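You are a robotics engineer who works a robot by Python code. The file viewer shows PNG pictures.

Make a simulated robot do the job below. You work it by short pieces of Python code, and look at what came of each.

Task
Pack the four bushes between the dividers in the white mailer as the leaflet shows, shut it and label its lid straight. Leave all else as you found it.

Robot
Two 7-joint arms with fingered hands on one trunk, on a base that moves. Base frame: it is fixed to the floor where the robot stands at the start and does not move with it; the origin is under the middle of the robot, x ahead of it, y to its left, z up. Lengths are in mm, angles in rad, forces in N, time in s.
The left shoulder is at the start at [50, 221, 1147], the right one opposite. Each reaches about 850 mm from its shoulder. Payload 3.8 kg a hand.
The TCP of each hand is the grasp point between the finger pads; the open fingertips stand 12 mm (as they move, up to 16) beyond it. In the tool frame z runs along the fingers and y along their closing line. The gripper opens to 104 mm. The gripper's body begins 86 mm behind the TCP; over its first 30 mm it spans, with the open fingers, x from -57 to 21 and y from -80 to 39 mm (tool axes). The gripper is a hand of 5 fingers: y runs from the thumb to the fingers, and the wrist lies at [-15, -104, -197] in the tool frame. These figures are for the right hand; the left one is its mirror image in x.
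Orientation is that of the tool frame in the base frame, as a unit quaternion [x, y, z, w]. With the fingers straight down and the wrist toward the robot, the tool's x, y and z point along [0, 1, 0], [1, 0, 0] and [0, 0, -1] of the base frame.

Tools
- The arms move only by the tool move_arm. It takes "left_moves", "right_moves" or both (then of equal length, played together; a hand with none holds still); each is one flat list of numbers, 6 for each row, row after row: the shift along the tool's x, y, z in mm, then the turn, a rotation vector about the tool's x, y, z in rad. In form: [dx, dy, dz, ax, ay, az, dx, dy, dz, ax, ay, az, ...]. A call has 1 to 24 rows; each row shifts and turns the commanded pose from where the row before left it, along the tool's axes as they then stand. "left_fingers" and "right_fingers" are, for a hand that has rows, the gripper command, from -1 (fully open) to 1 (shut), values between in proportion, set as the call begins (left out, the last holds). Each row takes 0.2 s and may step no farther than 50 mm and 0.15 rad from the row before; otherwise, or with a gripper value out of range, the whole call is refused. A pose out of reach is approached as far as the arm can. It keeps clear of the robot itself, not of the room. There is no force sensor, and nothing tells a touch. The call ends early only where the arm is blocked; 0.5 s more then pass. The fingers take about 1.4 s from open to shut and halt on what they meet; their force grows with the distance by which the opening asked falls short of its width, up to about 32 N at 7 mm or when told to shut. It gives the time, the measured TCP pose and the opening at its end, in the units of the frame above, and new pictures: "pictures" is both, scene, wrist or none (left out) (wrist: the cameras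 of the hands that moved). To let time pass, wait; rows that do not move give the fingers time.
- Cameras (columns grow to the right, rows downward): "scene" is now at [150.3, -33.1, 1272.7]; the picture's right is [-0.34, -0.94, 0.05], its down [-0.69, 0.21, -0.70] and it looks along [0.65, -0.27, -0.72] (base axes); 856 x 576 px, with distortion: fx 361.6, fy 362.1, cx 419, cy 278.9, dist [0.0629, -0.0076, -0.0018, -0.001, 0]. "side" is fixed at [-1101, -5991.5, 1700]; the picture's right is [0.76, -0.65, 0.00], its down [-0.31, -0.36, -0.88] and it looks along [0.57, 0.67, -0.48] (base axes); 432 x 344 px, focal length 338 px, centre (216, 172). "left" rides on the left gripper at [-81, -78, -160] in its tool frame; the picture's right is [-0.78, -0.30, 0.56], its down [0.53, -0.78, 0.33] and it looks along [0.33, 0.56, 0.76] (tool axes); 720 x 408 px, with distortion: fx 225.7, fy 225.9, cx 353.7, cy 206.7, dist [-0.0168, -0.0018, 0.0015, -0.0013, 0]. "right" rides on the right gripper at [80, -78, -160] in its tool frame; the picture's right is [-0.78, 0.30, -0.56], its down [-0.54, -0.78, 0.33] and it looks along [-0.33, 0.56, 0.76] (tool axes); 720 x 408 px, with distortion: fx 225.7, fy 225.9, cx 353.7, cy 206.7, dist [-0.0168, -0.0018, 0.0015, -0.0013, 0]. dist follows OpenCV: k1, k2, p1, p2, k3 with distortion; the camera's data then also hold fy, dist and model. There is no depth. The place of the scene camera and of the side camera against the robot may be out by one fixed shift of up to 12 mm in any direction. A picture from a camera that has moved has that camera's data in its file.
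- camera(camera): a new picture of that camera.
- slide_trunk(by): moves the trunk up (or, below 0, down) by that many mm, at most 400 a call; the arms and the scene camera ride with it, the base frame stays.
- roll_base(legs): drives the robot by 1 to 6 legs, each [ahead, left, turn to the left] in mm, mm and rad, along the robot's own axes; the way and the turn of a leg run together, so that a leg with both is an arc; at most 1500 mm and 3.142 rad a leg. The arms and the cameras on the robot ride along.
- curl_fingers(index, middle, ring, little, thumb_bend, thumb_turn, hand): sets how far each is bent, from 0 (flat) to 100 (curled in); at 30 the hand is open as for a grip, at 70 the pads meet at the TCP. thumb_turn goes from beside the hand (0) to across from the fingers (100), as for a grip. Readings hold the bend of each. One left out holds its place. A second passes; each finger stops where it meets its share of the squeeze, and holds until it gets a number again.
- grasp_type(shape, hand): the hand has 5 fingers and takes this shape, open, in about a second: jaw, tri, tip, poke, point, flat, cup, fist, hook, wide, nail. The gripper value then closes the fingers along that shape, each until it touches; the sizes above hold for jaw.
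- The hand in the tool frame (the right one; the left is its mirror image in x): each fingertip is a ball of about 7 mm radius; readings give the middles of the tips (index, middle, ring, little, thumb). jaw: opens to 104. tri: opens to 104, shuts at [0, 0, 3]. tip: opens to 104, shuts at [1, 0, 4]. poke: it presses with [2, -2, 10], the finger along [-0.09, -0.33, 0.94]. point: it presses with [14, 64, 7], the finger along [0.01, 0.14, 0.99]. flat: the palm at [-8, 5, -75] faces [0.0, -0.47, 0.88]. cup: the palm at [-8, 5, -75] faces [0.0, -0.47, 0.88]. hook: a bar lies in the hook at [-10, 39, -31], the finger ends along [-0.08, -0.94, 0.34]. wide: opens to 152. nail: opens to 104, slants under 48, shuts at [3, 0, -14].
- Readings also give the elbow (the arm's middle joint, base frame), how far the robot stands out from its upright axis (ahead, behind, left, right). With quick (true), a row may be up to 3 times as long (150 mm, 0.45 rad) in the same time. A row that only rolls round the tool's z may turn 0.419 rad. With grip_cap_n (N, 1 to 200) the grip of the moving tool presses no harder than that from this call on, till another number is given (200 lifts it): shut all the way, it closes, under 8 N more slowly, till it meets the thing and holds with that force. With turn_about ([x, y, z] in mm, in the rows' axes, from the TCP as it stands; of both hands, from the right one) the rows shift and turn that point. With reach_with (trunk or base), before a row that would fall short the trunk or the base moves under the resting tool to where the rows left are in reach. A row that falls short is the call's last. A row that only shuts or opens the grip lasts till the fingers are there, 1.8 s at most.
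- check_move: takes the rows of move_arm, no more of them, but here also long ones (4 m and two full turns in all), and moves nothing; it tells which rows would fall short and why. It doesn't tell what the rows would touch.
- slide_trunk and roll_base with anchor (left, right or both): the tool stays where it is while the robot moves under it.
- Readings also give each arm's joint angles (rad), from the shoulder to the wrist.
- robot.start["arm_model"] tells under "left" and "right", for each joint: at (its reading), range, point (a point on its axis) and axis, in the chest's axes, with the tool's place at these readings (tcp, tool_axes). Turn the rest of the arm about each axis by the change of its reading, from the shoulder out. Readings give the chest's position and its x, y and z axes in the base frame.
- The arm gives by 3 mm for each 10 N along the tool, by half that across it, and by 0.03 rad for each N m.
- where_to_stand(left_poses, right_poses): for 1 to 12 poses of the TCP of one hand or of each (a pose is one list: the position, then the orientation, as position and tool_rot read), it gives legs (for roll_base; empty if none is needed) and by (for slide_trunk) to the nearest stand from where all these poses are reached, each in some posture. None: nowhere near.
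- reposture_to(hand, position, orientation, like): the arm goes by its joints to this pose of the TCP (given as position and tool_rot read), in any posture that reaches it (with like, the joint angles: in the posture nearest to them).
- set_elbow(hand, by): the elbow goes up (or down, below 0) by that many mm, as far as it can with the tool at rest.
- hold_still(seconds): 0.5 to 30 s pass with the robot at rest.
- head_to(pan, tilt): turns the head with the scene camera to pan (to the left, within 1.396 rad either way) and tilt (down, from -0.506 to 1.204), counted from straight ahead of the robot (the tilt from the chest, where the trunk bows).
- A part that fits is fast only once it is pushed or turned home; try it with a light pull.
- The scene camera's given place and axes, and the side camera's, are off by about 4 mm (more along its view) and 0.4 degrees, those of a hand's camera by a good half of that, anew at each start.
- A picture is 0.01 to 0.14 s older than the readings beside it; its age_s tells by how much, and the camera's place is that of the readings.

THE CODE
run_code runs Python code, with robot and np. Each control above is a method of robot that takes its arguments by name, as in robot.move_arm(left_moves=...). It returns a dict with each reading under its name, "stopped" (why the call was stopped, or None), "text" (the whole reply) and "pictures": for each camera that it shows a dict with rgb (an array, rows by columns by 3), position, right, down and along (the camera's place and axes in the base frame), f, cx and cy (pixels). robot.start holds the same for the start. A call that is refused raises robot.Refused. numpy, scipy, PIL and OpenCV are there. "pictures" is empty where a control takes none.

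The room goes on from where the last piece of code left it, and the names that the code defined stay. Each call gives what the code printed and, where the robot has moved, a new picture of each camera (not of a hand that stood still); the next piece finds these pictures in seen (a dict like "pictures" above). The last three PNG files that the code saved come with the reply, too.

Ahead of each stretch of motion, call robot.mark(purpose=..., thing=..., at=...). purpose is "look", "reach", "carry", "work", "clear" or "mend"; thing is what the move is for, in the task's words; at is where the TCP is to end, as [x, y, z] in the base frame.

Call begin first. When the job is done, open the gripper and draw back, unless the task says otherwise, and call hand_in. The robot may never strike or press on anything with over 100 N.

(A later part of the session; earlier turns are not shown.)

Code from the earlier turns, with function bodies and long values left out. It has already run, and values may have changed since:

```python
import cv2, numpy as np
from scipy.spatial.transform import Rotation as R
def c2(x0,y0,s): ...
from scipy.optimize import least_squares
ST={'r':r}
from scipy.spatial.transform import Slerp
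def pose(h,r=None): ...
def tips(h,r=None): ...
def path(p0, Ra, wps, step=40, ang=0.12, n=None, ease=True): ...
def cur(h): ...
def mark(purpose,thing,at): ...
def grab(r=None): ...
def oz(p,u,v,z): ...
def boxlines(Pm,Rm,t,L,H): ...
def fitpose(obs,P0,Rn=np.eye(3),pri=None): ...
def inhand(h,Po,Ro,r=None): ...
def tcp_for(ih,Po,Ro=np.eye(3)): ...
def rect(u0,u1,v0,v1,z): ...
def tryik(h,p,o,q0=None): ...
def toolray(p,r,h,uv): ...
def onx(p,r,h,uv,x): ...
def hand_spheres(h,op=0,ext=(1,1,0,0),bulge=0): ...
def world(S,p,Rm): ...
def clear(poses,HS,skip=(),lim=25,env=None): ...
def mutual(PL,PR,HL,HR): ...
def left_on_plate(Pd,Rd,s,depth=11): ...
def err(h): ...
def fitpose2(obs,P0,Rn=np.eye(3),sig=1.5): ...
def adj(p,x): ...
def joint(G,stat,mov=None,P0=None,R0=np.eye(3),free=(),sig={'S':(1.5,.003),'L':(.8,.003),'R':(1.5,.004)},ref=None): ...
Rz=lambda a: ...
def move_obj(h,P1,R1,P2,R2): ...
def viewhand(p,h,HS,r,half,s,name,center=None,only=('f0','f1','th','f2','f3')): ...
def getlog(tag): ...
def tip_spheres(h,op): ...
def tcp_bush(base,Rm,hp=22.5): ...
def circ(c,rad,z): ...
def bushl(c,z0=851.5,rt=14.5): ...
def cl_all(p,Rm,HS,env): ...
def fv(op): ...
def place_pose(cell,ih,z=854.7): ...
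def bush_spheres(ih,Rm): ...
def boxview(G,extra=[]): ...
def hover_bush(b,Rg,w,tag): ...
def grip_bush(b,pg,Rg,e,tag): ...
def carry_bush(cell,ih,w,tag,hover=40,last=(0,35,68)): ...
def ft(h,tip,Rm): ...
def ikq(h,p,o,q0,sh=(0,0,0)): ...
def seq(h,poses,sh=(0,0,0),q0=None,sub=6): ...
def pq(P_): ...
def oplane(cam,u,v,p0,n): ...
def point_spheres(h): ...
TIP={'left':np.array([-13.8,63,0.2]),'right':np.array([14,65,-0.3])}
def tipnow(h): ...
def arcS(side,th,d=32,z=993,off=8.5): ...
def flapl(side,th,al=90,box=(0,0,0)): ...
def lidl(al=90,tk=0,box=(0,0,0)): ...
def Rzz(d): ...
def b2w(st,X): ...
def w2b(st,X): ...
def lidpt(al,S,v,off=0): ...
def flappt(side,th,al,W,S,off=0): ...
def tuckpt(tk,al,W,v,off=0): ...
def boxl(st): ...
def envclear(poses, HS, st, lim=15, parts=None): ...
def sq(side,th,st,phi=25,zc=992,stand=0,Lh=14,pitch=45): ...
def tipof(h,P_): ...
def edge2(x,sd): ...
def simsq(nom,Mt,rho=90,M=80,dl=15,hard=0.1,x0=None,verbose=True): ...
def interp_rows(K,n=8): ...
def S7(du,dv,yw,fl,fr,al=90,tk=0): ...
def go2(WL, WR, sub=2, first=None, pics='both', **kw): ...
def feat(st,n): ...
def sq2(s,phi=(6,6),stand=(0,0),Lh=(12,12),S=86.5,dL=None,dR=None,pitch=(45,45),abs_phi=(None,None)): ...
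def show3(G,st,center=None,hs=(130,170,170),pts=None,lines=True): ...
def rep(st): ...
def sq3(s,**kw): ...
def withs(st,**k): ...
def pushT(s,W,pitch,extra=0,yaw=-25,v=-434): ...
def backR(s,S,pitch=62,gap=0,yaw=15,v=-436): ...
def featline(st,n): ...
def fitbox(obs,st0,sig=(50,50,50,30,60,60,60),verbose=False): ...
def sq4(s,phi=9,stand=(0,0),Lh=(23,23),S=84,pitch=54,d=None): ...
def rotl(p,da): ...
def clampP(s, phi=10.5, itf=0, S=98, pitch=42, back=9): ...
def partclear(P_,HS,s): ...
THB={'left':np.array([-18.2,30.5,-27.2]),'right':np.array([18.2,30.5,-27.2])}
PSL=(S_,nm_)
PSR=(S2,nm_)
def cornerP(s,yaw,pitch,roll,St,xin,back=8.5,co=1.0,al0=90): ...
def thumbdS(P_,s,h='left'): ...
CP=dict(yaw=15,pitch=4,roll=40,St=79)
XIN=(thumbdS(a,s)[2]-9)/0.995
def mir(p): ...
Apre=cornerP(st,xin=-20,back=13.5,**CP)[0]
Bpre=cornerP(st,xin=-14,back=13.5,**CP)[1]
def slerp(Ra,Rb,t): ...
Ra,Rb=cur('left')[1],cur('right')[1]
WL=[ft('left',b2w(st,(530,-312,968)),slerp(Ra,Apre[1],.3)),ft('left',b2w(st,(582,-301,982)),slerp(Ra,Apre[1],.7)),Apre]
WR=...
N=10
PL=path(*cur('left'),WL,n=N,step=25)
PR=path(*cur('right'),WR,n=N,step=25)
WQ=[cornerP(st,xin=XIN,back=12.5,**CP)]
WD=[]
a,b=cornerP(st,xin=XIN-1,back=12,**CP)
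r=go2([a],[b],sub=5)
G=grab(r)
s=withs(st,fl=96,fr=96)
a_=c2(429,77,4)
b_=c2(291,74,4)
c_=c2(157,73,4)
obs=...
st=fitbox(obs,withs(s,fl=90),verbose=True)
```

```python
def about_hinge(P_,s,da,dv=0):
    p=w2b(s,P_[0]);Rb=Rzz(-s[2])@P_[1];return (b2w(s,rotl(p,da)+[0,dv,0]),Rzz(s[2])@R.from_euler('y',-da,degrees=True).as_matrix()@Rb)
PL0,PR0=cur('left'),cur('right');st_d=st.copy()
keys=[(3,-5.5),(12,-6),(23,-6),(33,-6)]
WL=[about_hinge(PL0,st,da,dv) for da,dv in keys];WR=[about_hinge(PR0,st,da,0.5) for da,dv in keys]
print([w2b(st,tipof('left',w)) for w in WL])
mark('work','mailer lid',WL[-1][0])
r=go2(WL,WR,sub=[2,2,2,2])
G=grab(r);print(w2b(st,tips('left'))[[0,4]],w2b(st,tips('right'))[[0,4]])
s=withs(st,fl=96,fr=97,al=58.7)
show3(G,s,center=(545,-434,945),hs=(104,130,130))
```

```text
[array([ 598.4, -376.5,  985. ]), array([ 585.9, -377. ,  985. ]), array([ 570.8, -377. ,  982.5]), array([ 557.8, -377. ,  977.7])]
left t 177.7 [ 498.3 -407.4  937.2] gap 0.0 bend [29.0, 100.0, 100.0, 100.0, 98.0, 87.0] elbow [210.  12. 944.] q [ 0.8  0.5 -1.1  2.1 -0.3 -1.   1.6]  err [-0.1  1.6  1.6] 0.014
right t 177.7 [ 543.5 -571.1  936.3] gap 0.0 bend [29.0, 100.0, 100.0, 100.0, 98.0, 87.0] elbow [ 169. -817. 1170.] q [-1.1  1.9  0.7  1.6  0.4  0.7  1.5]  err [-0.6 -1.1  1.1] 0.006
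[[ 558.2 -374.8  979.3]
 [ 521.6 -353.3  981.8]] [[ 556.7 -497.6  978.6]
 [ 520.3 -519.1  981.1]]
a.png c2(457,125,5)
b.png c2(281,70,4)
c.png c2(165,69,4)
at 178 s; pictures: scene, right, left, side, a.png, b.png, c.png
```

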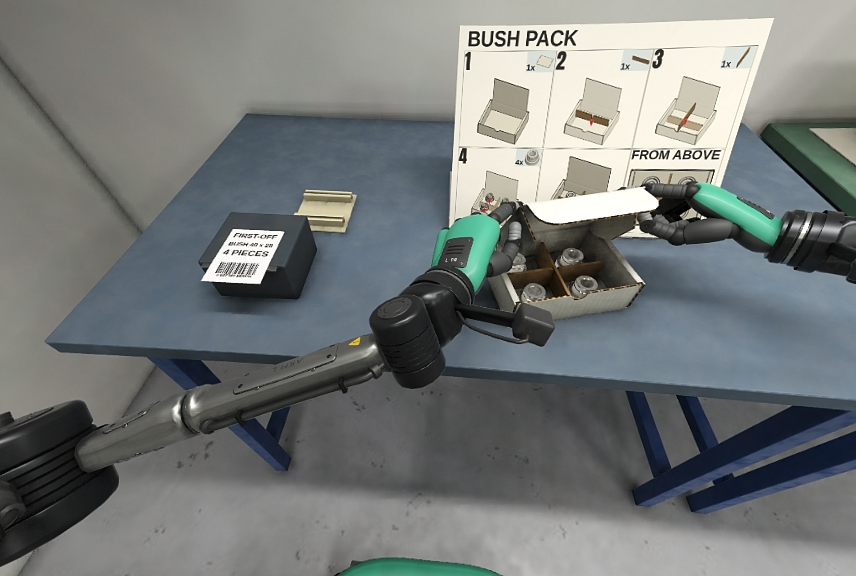

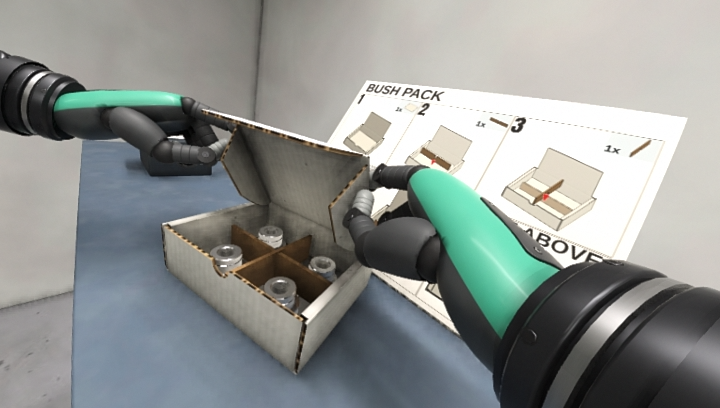

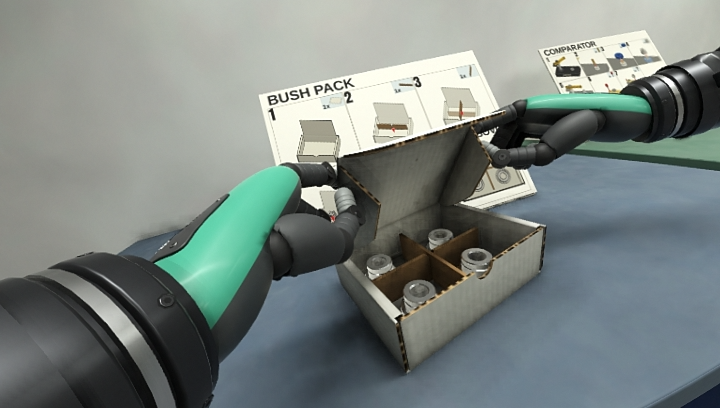

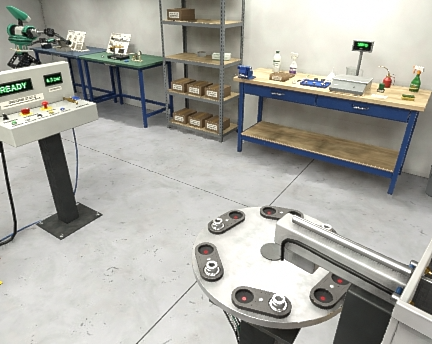

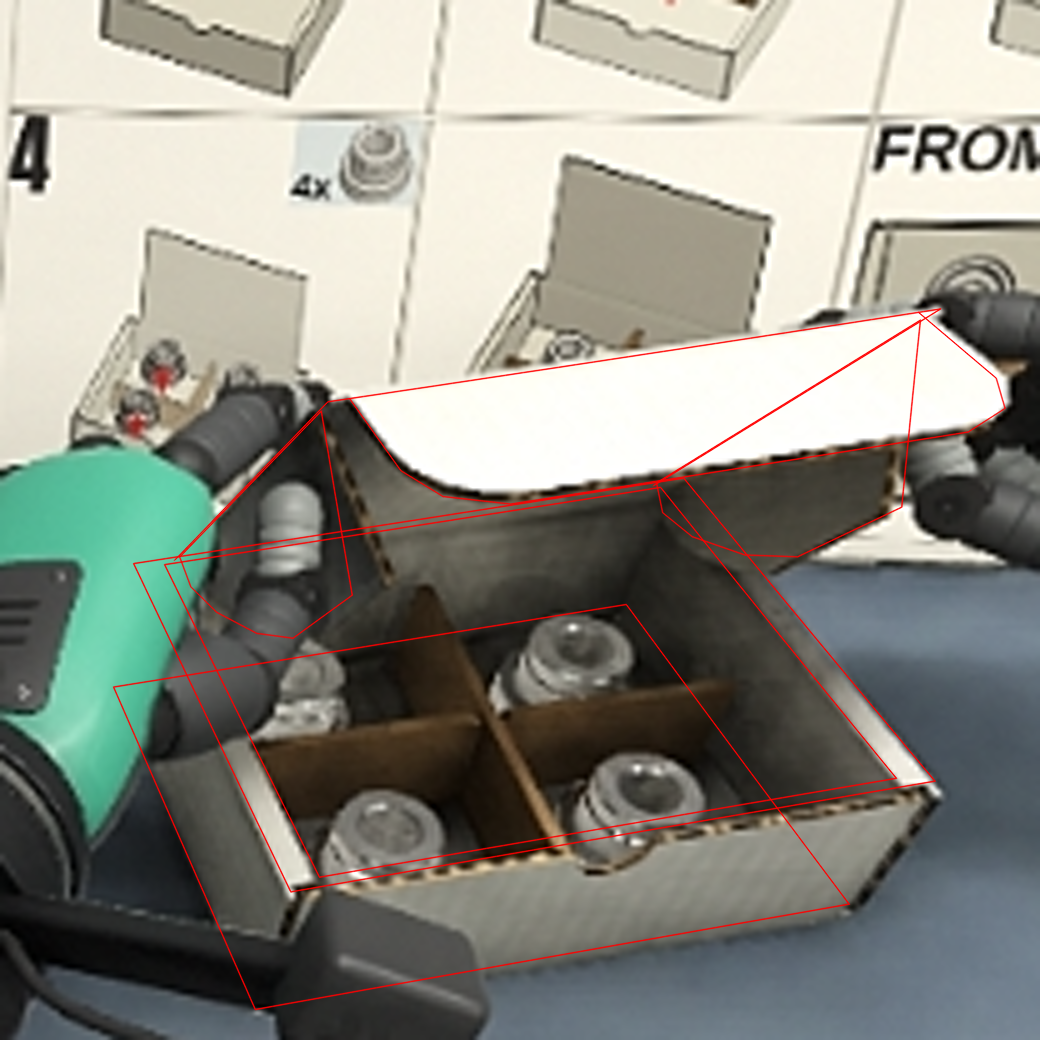

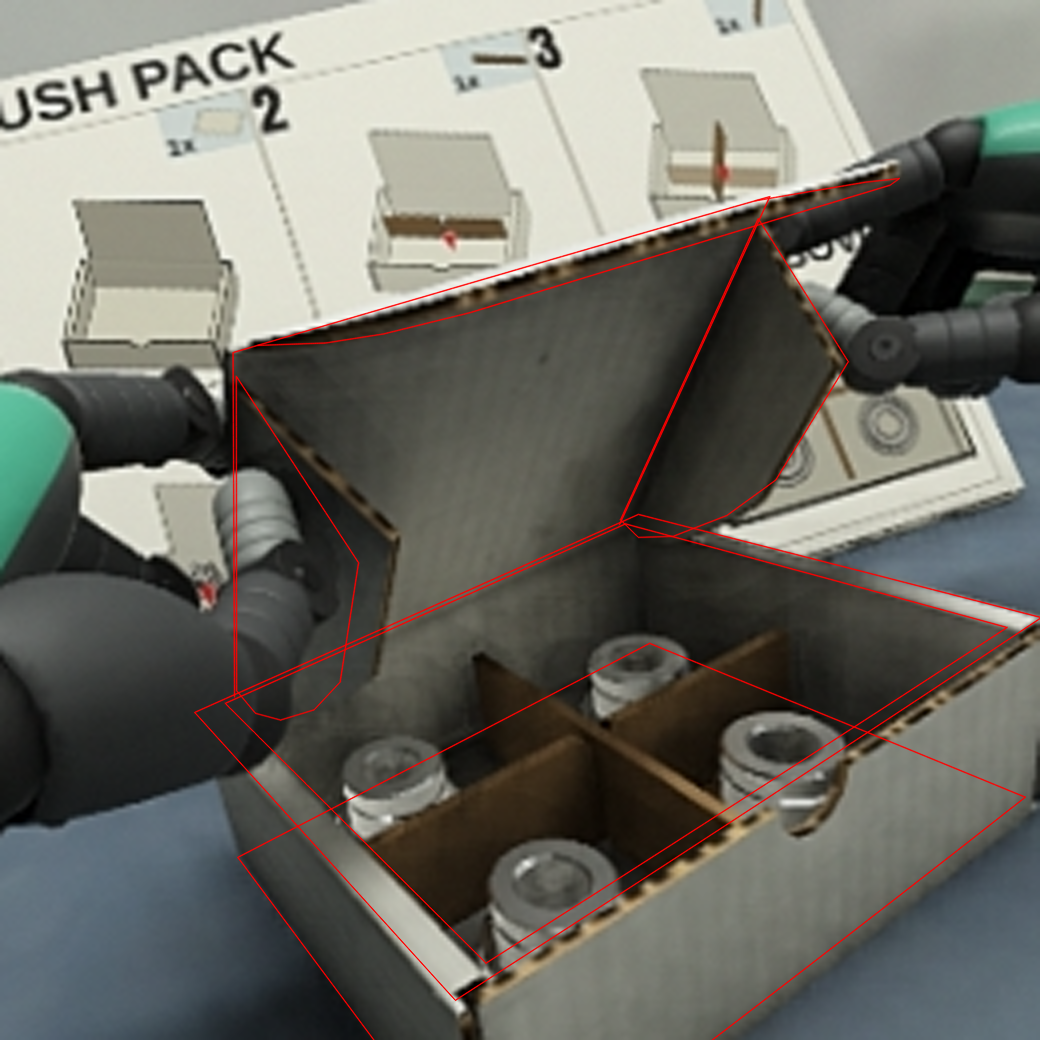

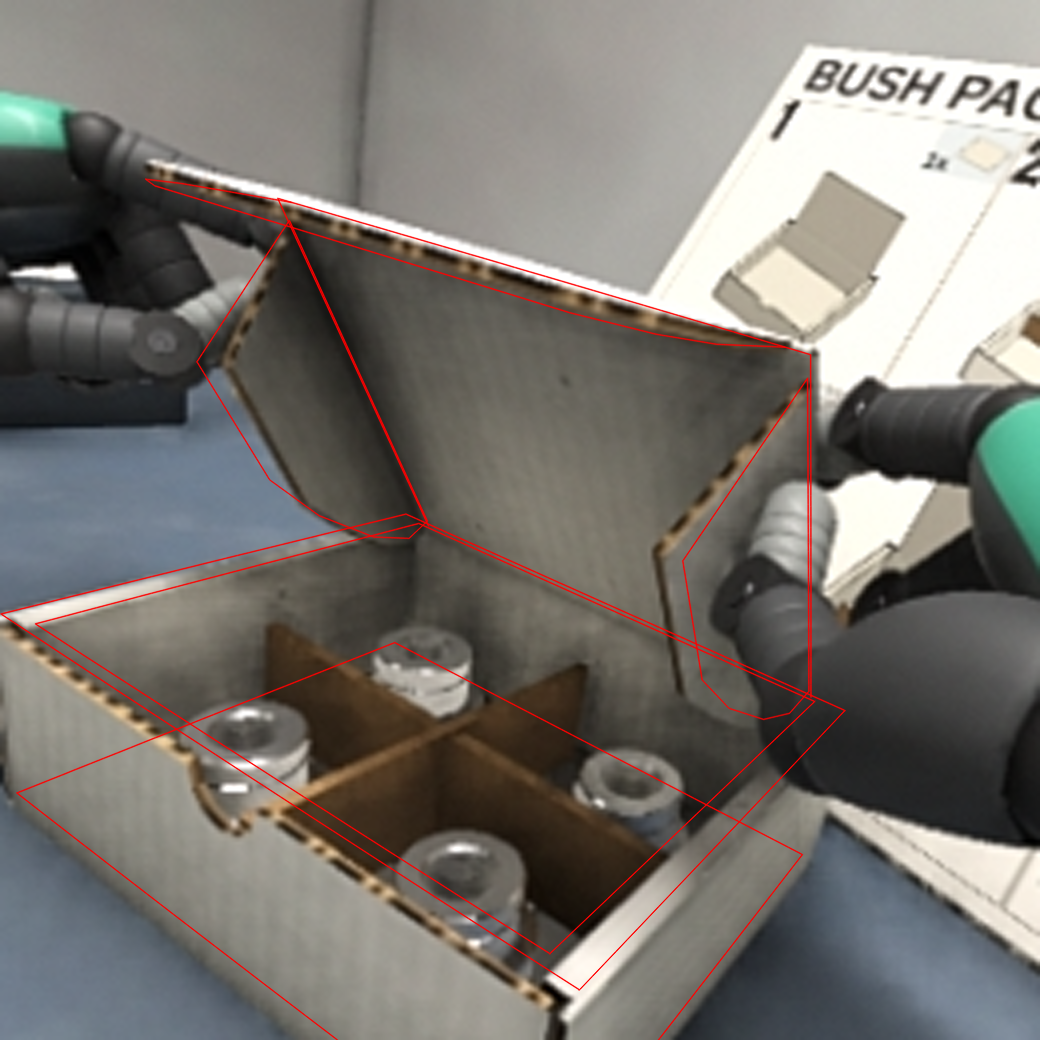

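```python
keys=[(44,-4,-0.5),(56,-2,-1.5)]
WL=[about_hinge(PL0,st_d,da,dv) for da,dv,_ in keys];WR=[about_hinge(PR0,st_d,da,dv) for da,_,dv in keys]
s=withs(st_d,du=1.5,fl=100,fr=99,al=37)
print(envclear(WL[-1:],PSL,s),envclear(WR[-1:],PSR,s))
mark('work','mailer lid',WL[-1][0])
r=go2(WL,WR,sub=[2,3])
G=grab(r);print(w2b(st,tips('left'))[[0,4]],w2b(st,tips('right'))[[0,4]])
show3(G,s,center=(520,-434,925),hs=(104,130,130))
```

```text
{'lid': (-3.7, 'f0', 0), 'flapL': (-3.7, 'f0', 0), 'tuck': (14.2, 'f0', 0), 'box': (9.0, 'th', 0)} {'lid': (-2.4, 'f0', 0), 'flapR': (-2.2, 'f0', 0), 'box': (10.8, 'th', 0), 'table': (-1.1, 'wrist', 0)}
left t 179.2 [ 491.8 -406.5  905.9] gap 0.0 bend [28.0, 100.0, 100.0, 100.0, 99.0, 87.0] elbow [175.  12. 918.] q [ 0.6  0.5 -1.2  2.  -1.  -0.8  1.8]  err [-0.   0.2  2.6] 0.008
right t 179.2 [ 538.2 -573.5  903.1] gap 96.1 bend [31.0, 100.0, 100.0, 100.0, 99.0, 87.0] elbow [ 223. -786. 1164.] q [-1.2  2.2  0.4  1.5  1.1  1.2  0.7]  err [-1.2 -0.   0.2] 0.006
[[ 532.  -372.6  961.3]
 [ 497.5 -350.8  949.2]] [[ 529.2 -498.6  957.3]
 [ 496.6 -519.9  946.7]]
a.png c2(462,148,5)
b.png c2(289,64,4)
c.png c2(156,65,4)
at 179 s; pictures: scene, right, left, side, a.png, b.png, c.png
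```

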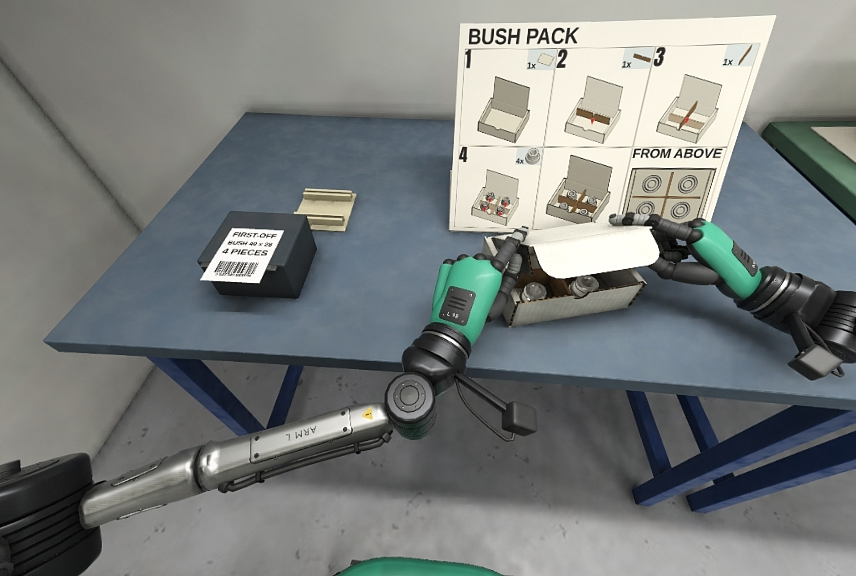

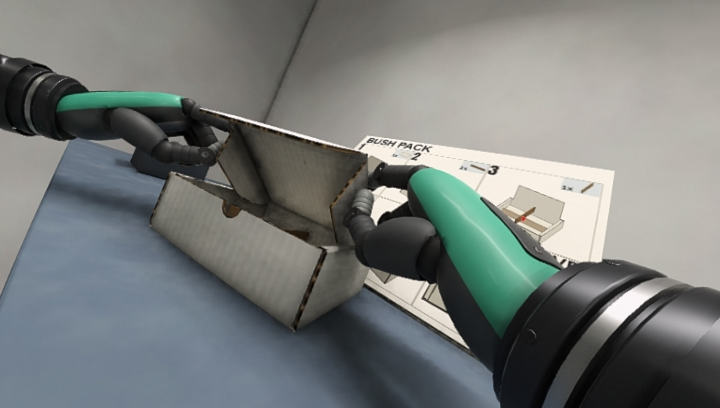

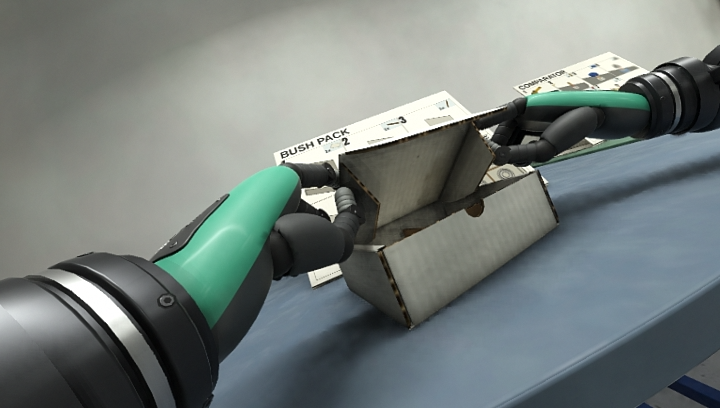

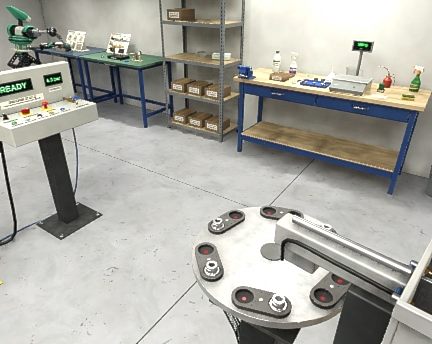

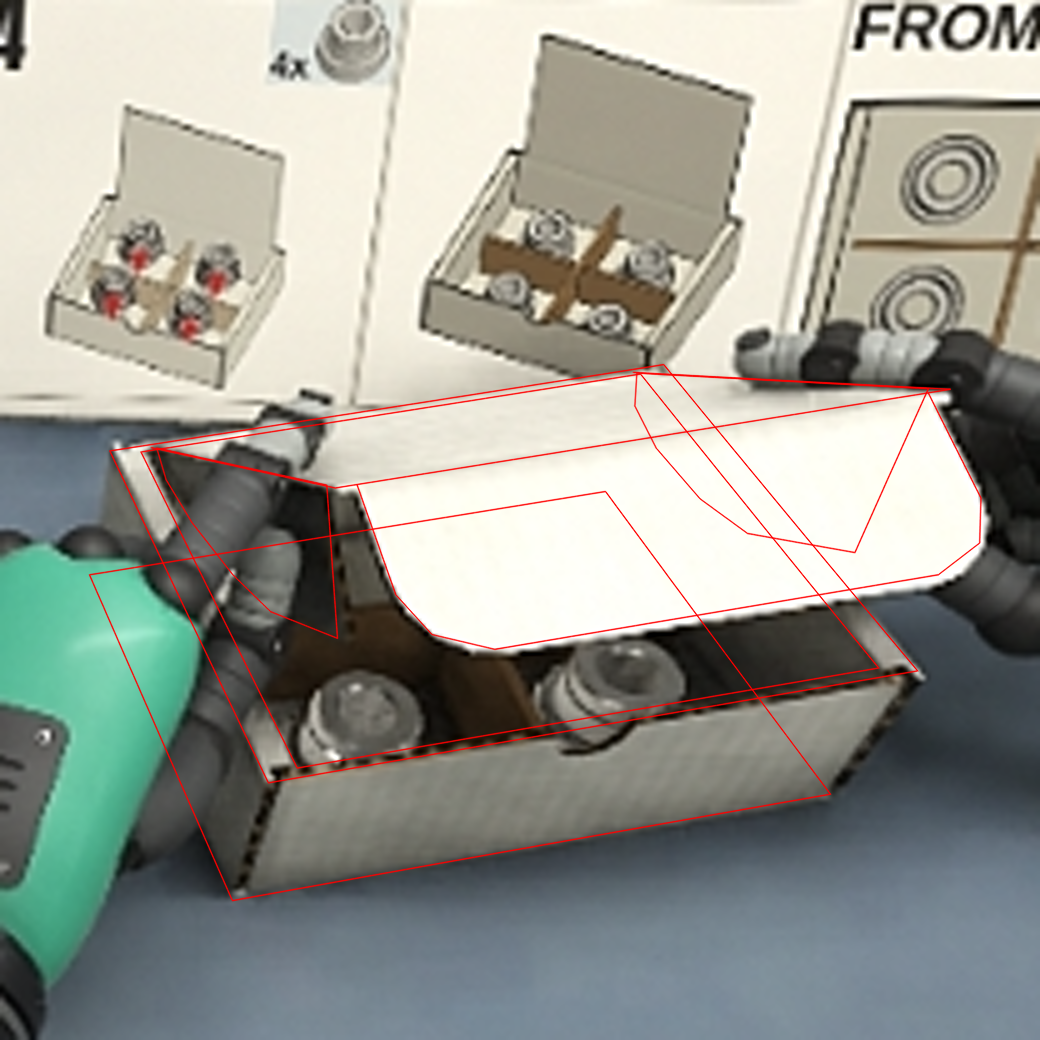

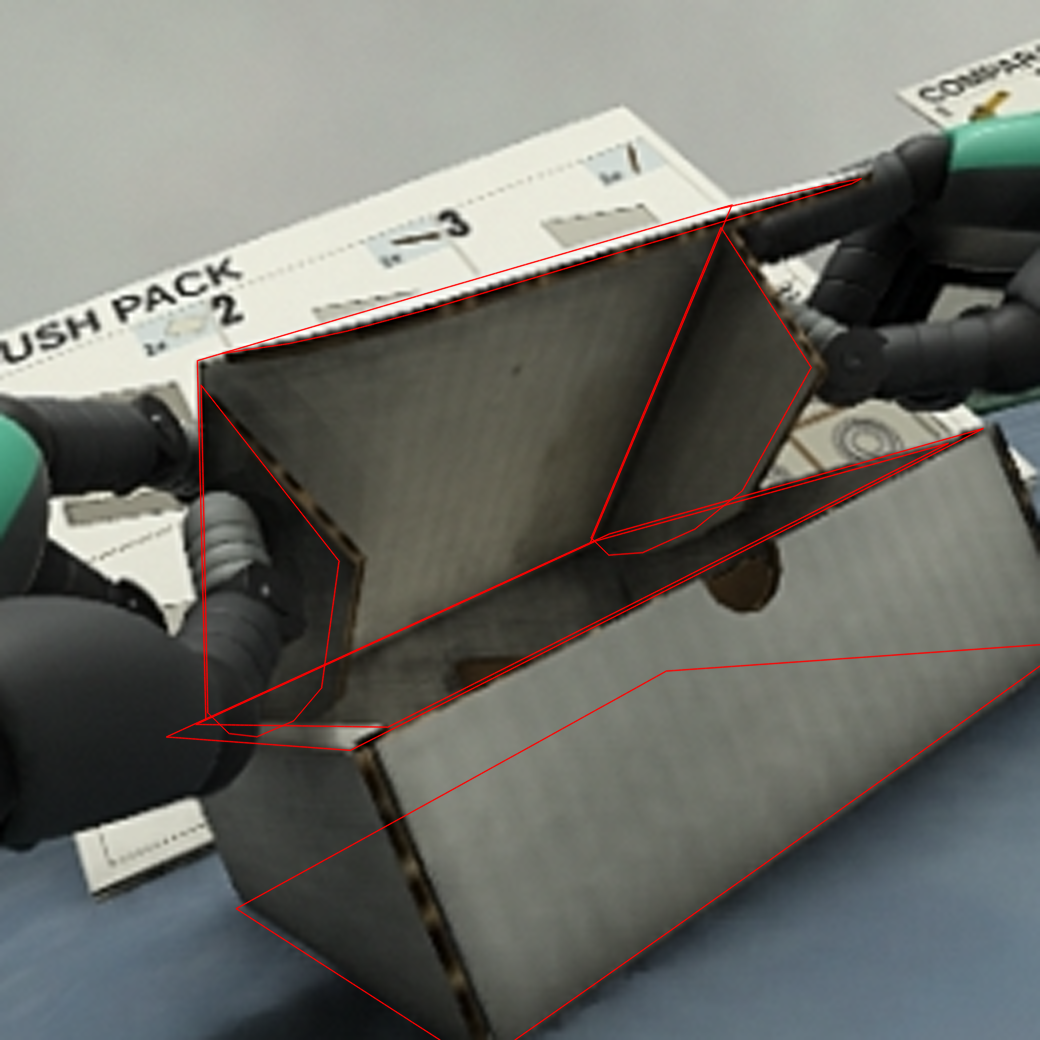

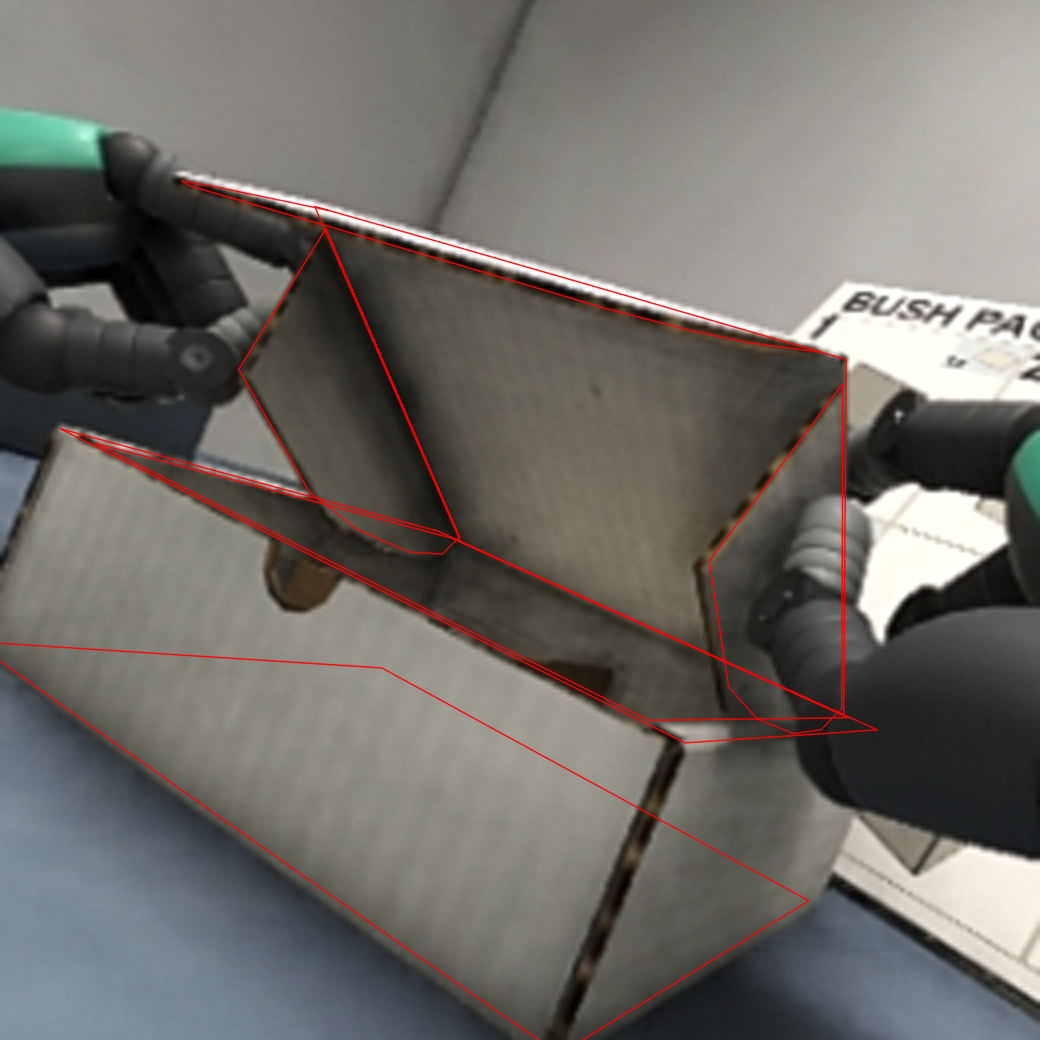

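```python
import inspect
G=grab()
show3(G,s,center=(530,-434,930),hs=(130,170,170))
print(TIP,THB)
for h in ('left','right'): print(h,cur(h)[0].round(1),cur(h)[1].round(3))
```

```text
a.png c2(433,115,4)
b.png c2(242,22,3)
c.png c2(124,22,3)
{'left': array([-13.8,  63. ,   0.2]), 'right': array([14. , 62.8,  0. ])} {'left': array([-18.2,  30.5, -27.2]), 'right': array([ 18.2,  30.5, -27.2])}
left [ 491.8 -406.7  903.3] [[ 0.4  0.5  0.7]
 [ 0.9 -0.1 -0.5]
 [-0.2  0.8 -0.5]]
right [ 539.4 -573.5  902.9] [[-0.8  0.4  0.4]
 [ 0.5  0.3  0.8]
 [ 0.2  0.8 -0.5]]
at 179 s; pictures: a.png, b.png, c.png
```

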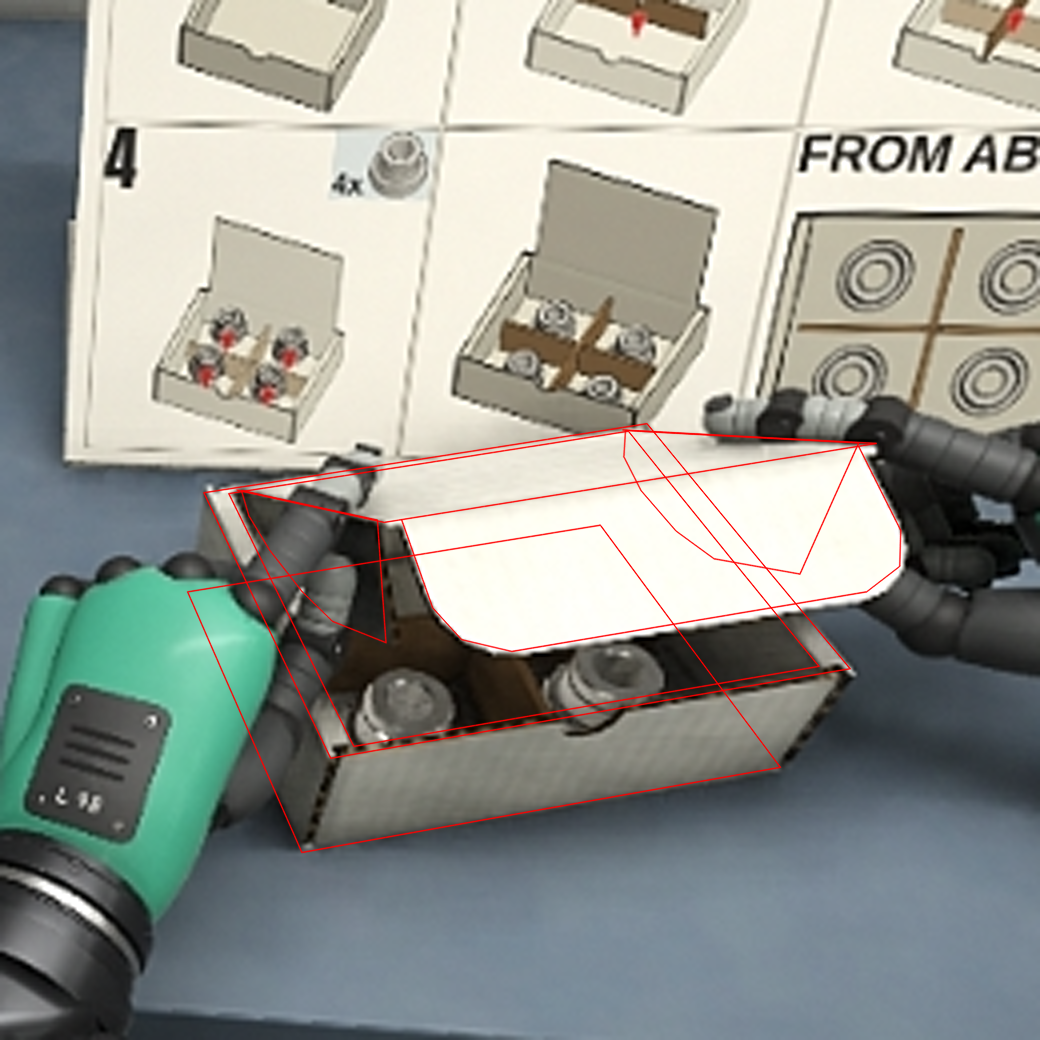

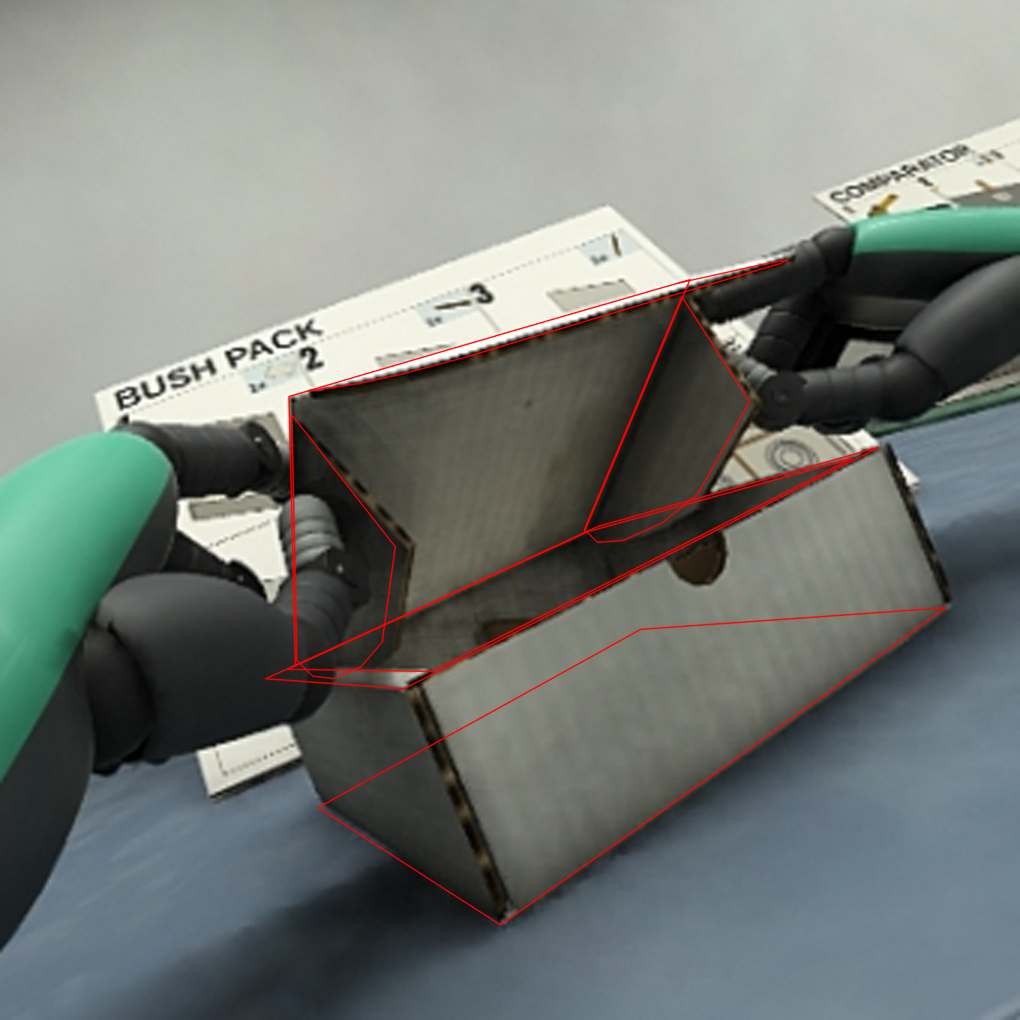

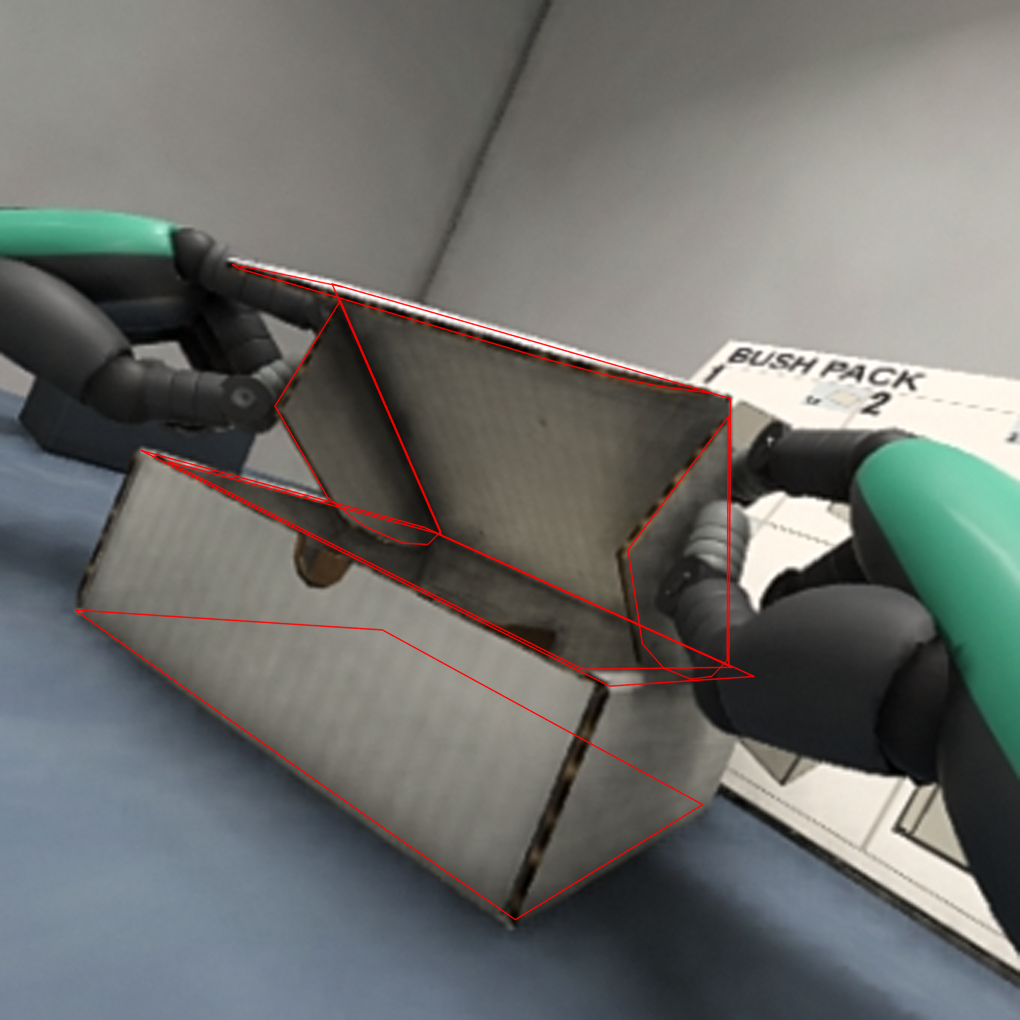

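```python
s=S7(1.5,-49.7,15.8,92,92,al=37,tk=56)
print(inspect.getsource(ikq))
for h in ('left','right'):
    print(h,np.round(ST['r'][h+'_joint angles'],2),[np.round(j['range'],2).tolist() for j in robot.start['arm_model'][h]['joints']] if 'joints' in robot.start['arm_model'][h] else robot.start['arm_model'][h].keys())
def backP(s,al,op,psi,rho,vt,zf=896,uf=600.0):
    # left jaw: thumb tip on the lid top at v=vt, index tip behind the back wall
    ty=7+op/2; It=np.array([-6,ty,3.5]);Tt=np.array([0,-ty-1,2.5]);Mt=np.array([11,ty,4]);Rt=np.array([28,ty+1,0])
    def mk(x):
        dl,S_=x;ps=np.radians(psi);y=np.array([np.cos(dl)*np.cos(ps),np.cos(dl)*np.sin(ps),-np.sin(dl)])
        x0=np.array([-np.sin(ps),np.cos(ps),0]);z0=np.cross(x0,y);r_=np.radians(rho)
        z=z0*np.cos(r_)-x0*np.sin(r_);xx=np.cross(y,z);Rb=np.c_[xx,y,z]
        p=lidpt(al,S_,vt,8.5)-Rb@Tt;return p,Rb
    def f(x):
        p,Rb=mk(x);F=p+np.array([It,Mt,Rt])@Rb.T
        return [F[:,0].min()-uf,F[0,2]-zf]
    x=least_squares(f,[0.6,op]).x;p,Rb=mk(x);F=p+np.array([It,Mt,Rt,Tt])@Rb.T
    return (b2w(s,p),Rzz(s[2])@Rb),x,F
qL=np.array(ST['r']['left_joint angles'])
for op in (70,90):
  HS=hand_spheres('left',op,(1,1,1,1),2.0)
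  for psi in (-10,-25,-40):
    for rho in (20,40,60):
        o=[]
        for al in (37,18):
            P_,x,F=backP(s,al,op,psi,rho,-376)
            q=qL.copy()
            for pp,oo in path(*cur('left'),[P_],n=8,ease=False): q,e,el=ikq('left',pp,oo,q,np.zeros(3))
            pc=partclear(P_,HS,withs(s,al=al));ec=envclear([P_],HS,withs(s,al=al),lim=25)
            print(op,psi,rho,al,'dl %.0f S %.0f'%(np.degrees(x[0]),x[1]),F[:3].round().astype(int).tolist(),'e%.0f'%e,q.round(1),{k:v[:2] for k,v in ec.items()})
```

```text
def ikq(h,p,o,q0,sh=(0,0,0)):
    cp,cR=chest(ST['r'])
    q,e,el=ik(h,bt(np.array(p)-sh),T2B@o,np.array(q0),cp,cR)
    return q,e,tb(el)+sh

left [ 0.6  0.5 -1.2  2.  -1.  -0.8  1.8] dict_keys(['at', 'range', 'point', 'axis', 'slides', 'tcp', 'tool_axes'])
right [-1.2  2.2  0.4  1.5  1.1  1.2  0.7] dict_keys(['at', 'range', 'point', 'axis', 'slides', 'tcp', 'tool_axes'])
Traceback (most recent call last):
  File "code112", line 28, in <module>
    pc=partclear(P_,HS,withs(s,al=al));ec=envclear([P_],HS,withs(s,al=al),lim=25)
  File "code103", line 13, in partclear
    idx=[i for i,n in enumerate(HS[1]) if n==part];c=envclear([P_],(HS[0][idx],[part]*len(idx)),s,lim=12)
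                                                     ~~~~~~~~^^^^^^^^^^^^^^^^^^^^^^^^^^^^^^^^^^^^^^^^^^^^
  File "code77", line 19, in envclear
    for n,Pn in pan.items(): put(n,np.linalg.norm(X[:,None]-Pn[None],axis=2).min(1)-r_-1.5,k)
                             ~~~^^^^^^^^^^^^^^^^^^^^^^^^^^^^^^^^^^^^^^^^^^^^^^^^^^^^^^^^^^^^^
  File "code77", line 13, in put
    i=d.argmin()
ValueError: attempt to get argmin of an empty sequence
at 179 s; pictures: none, as the robot has not moved
```

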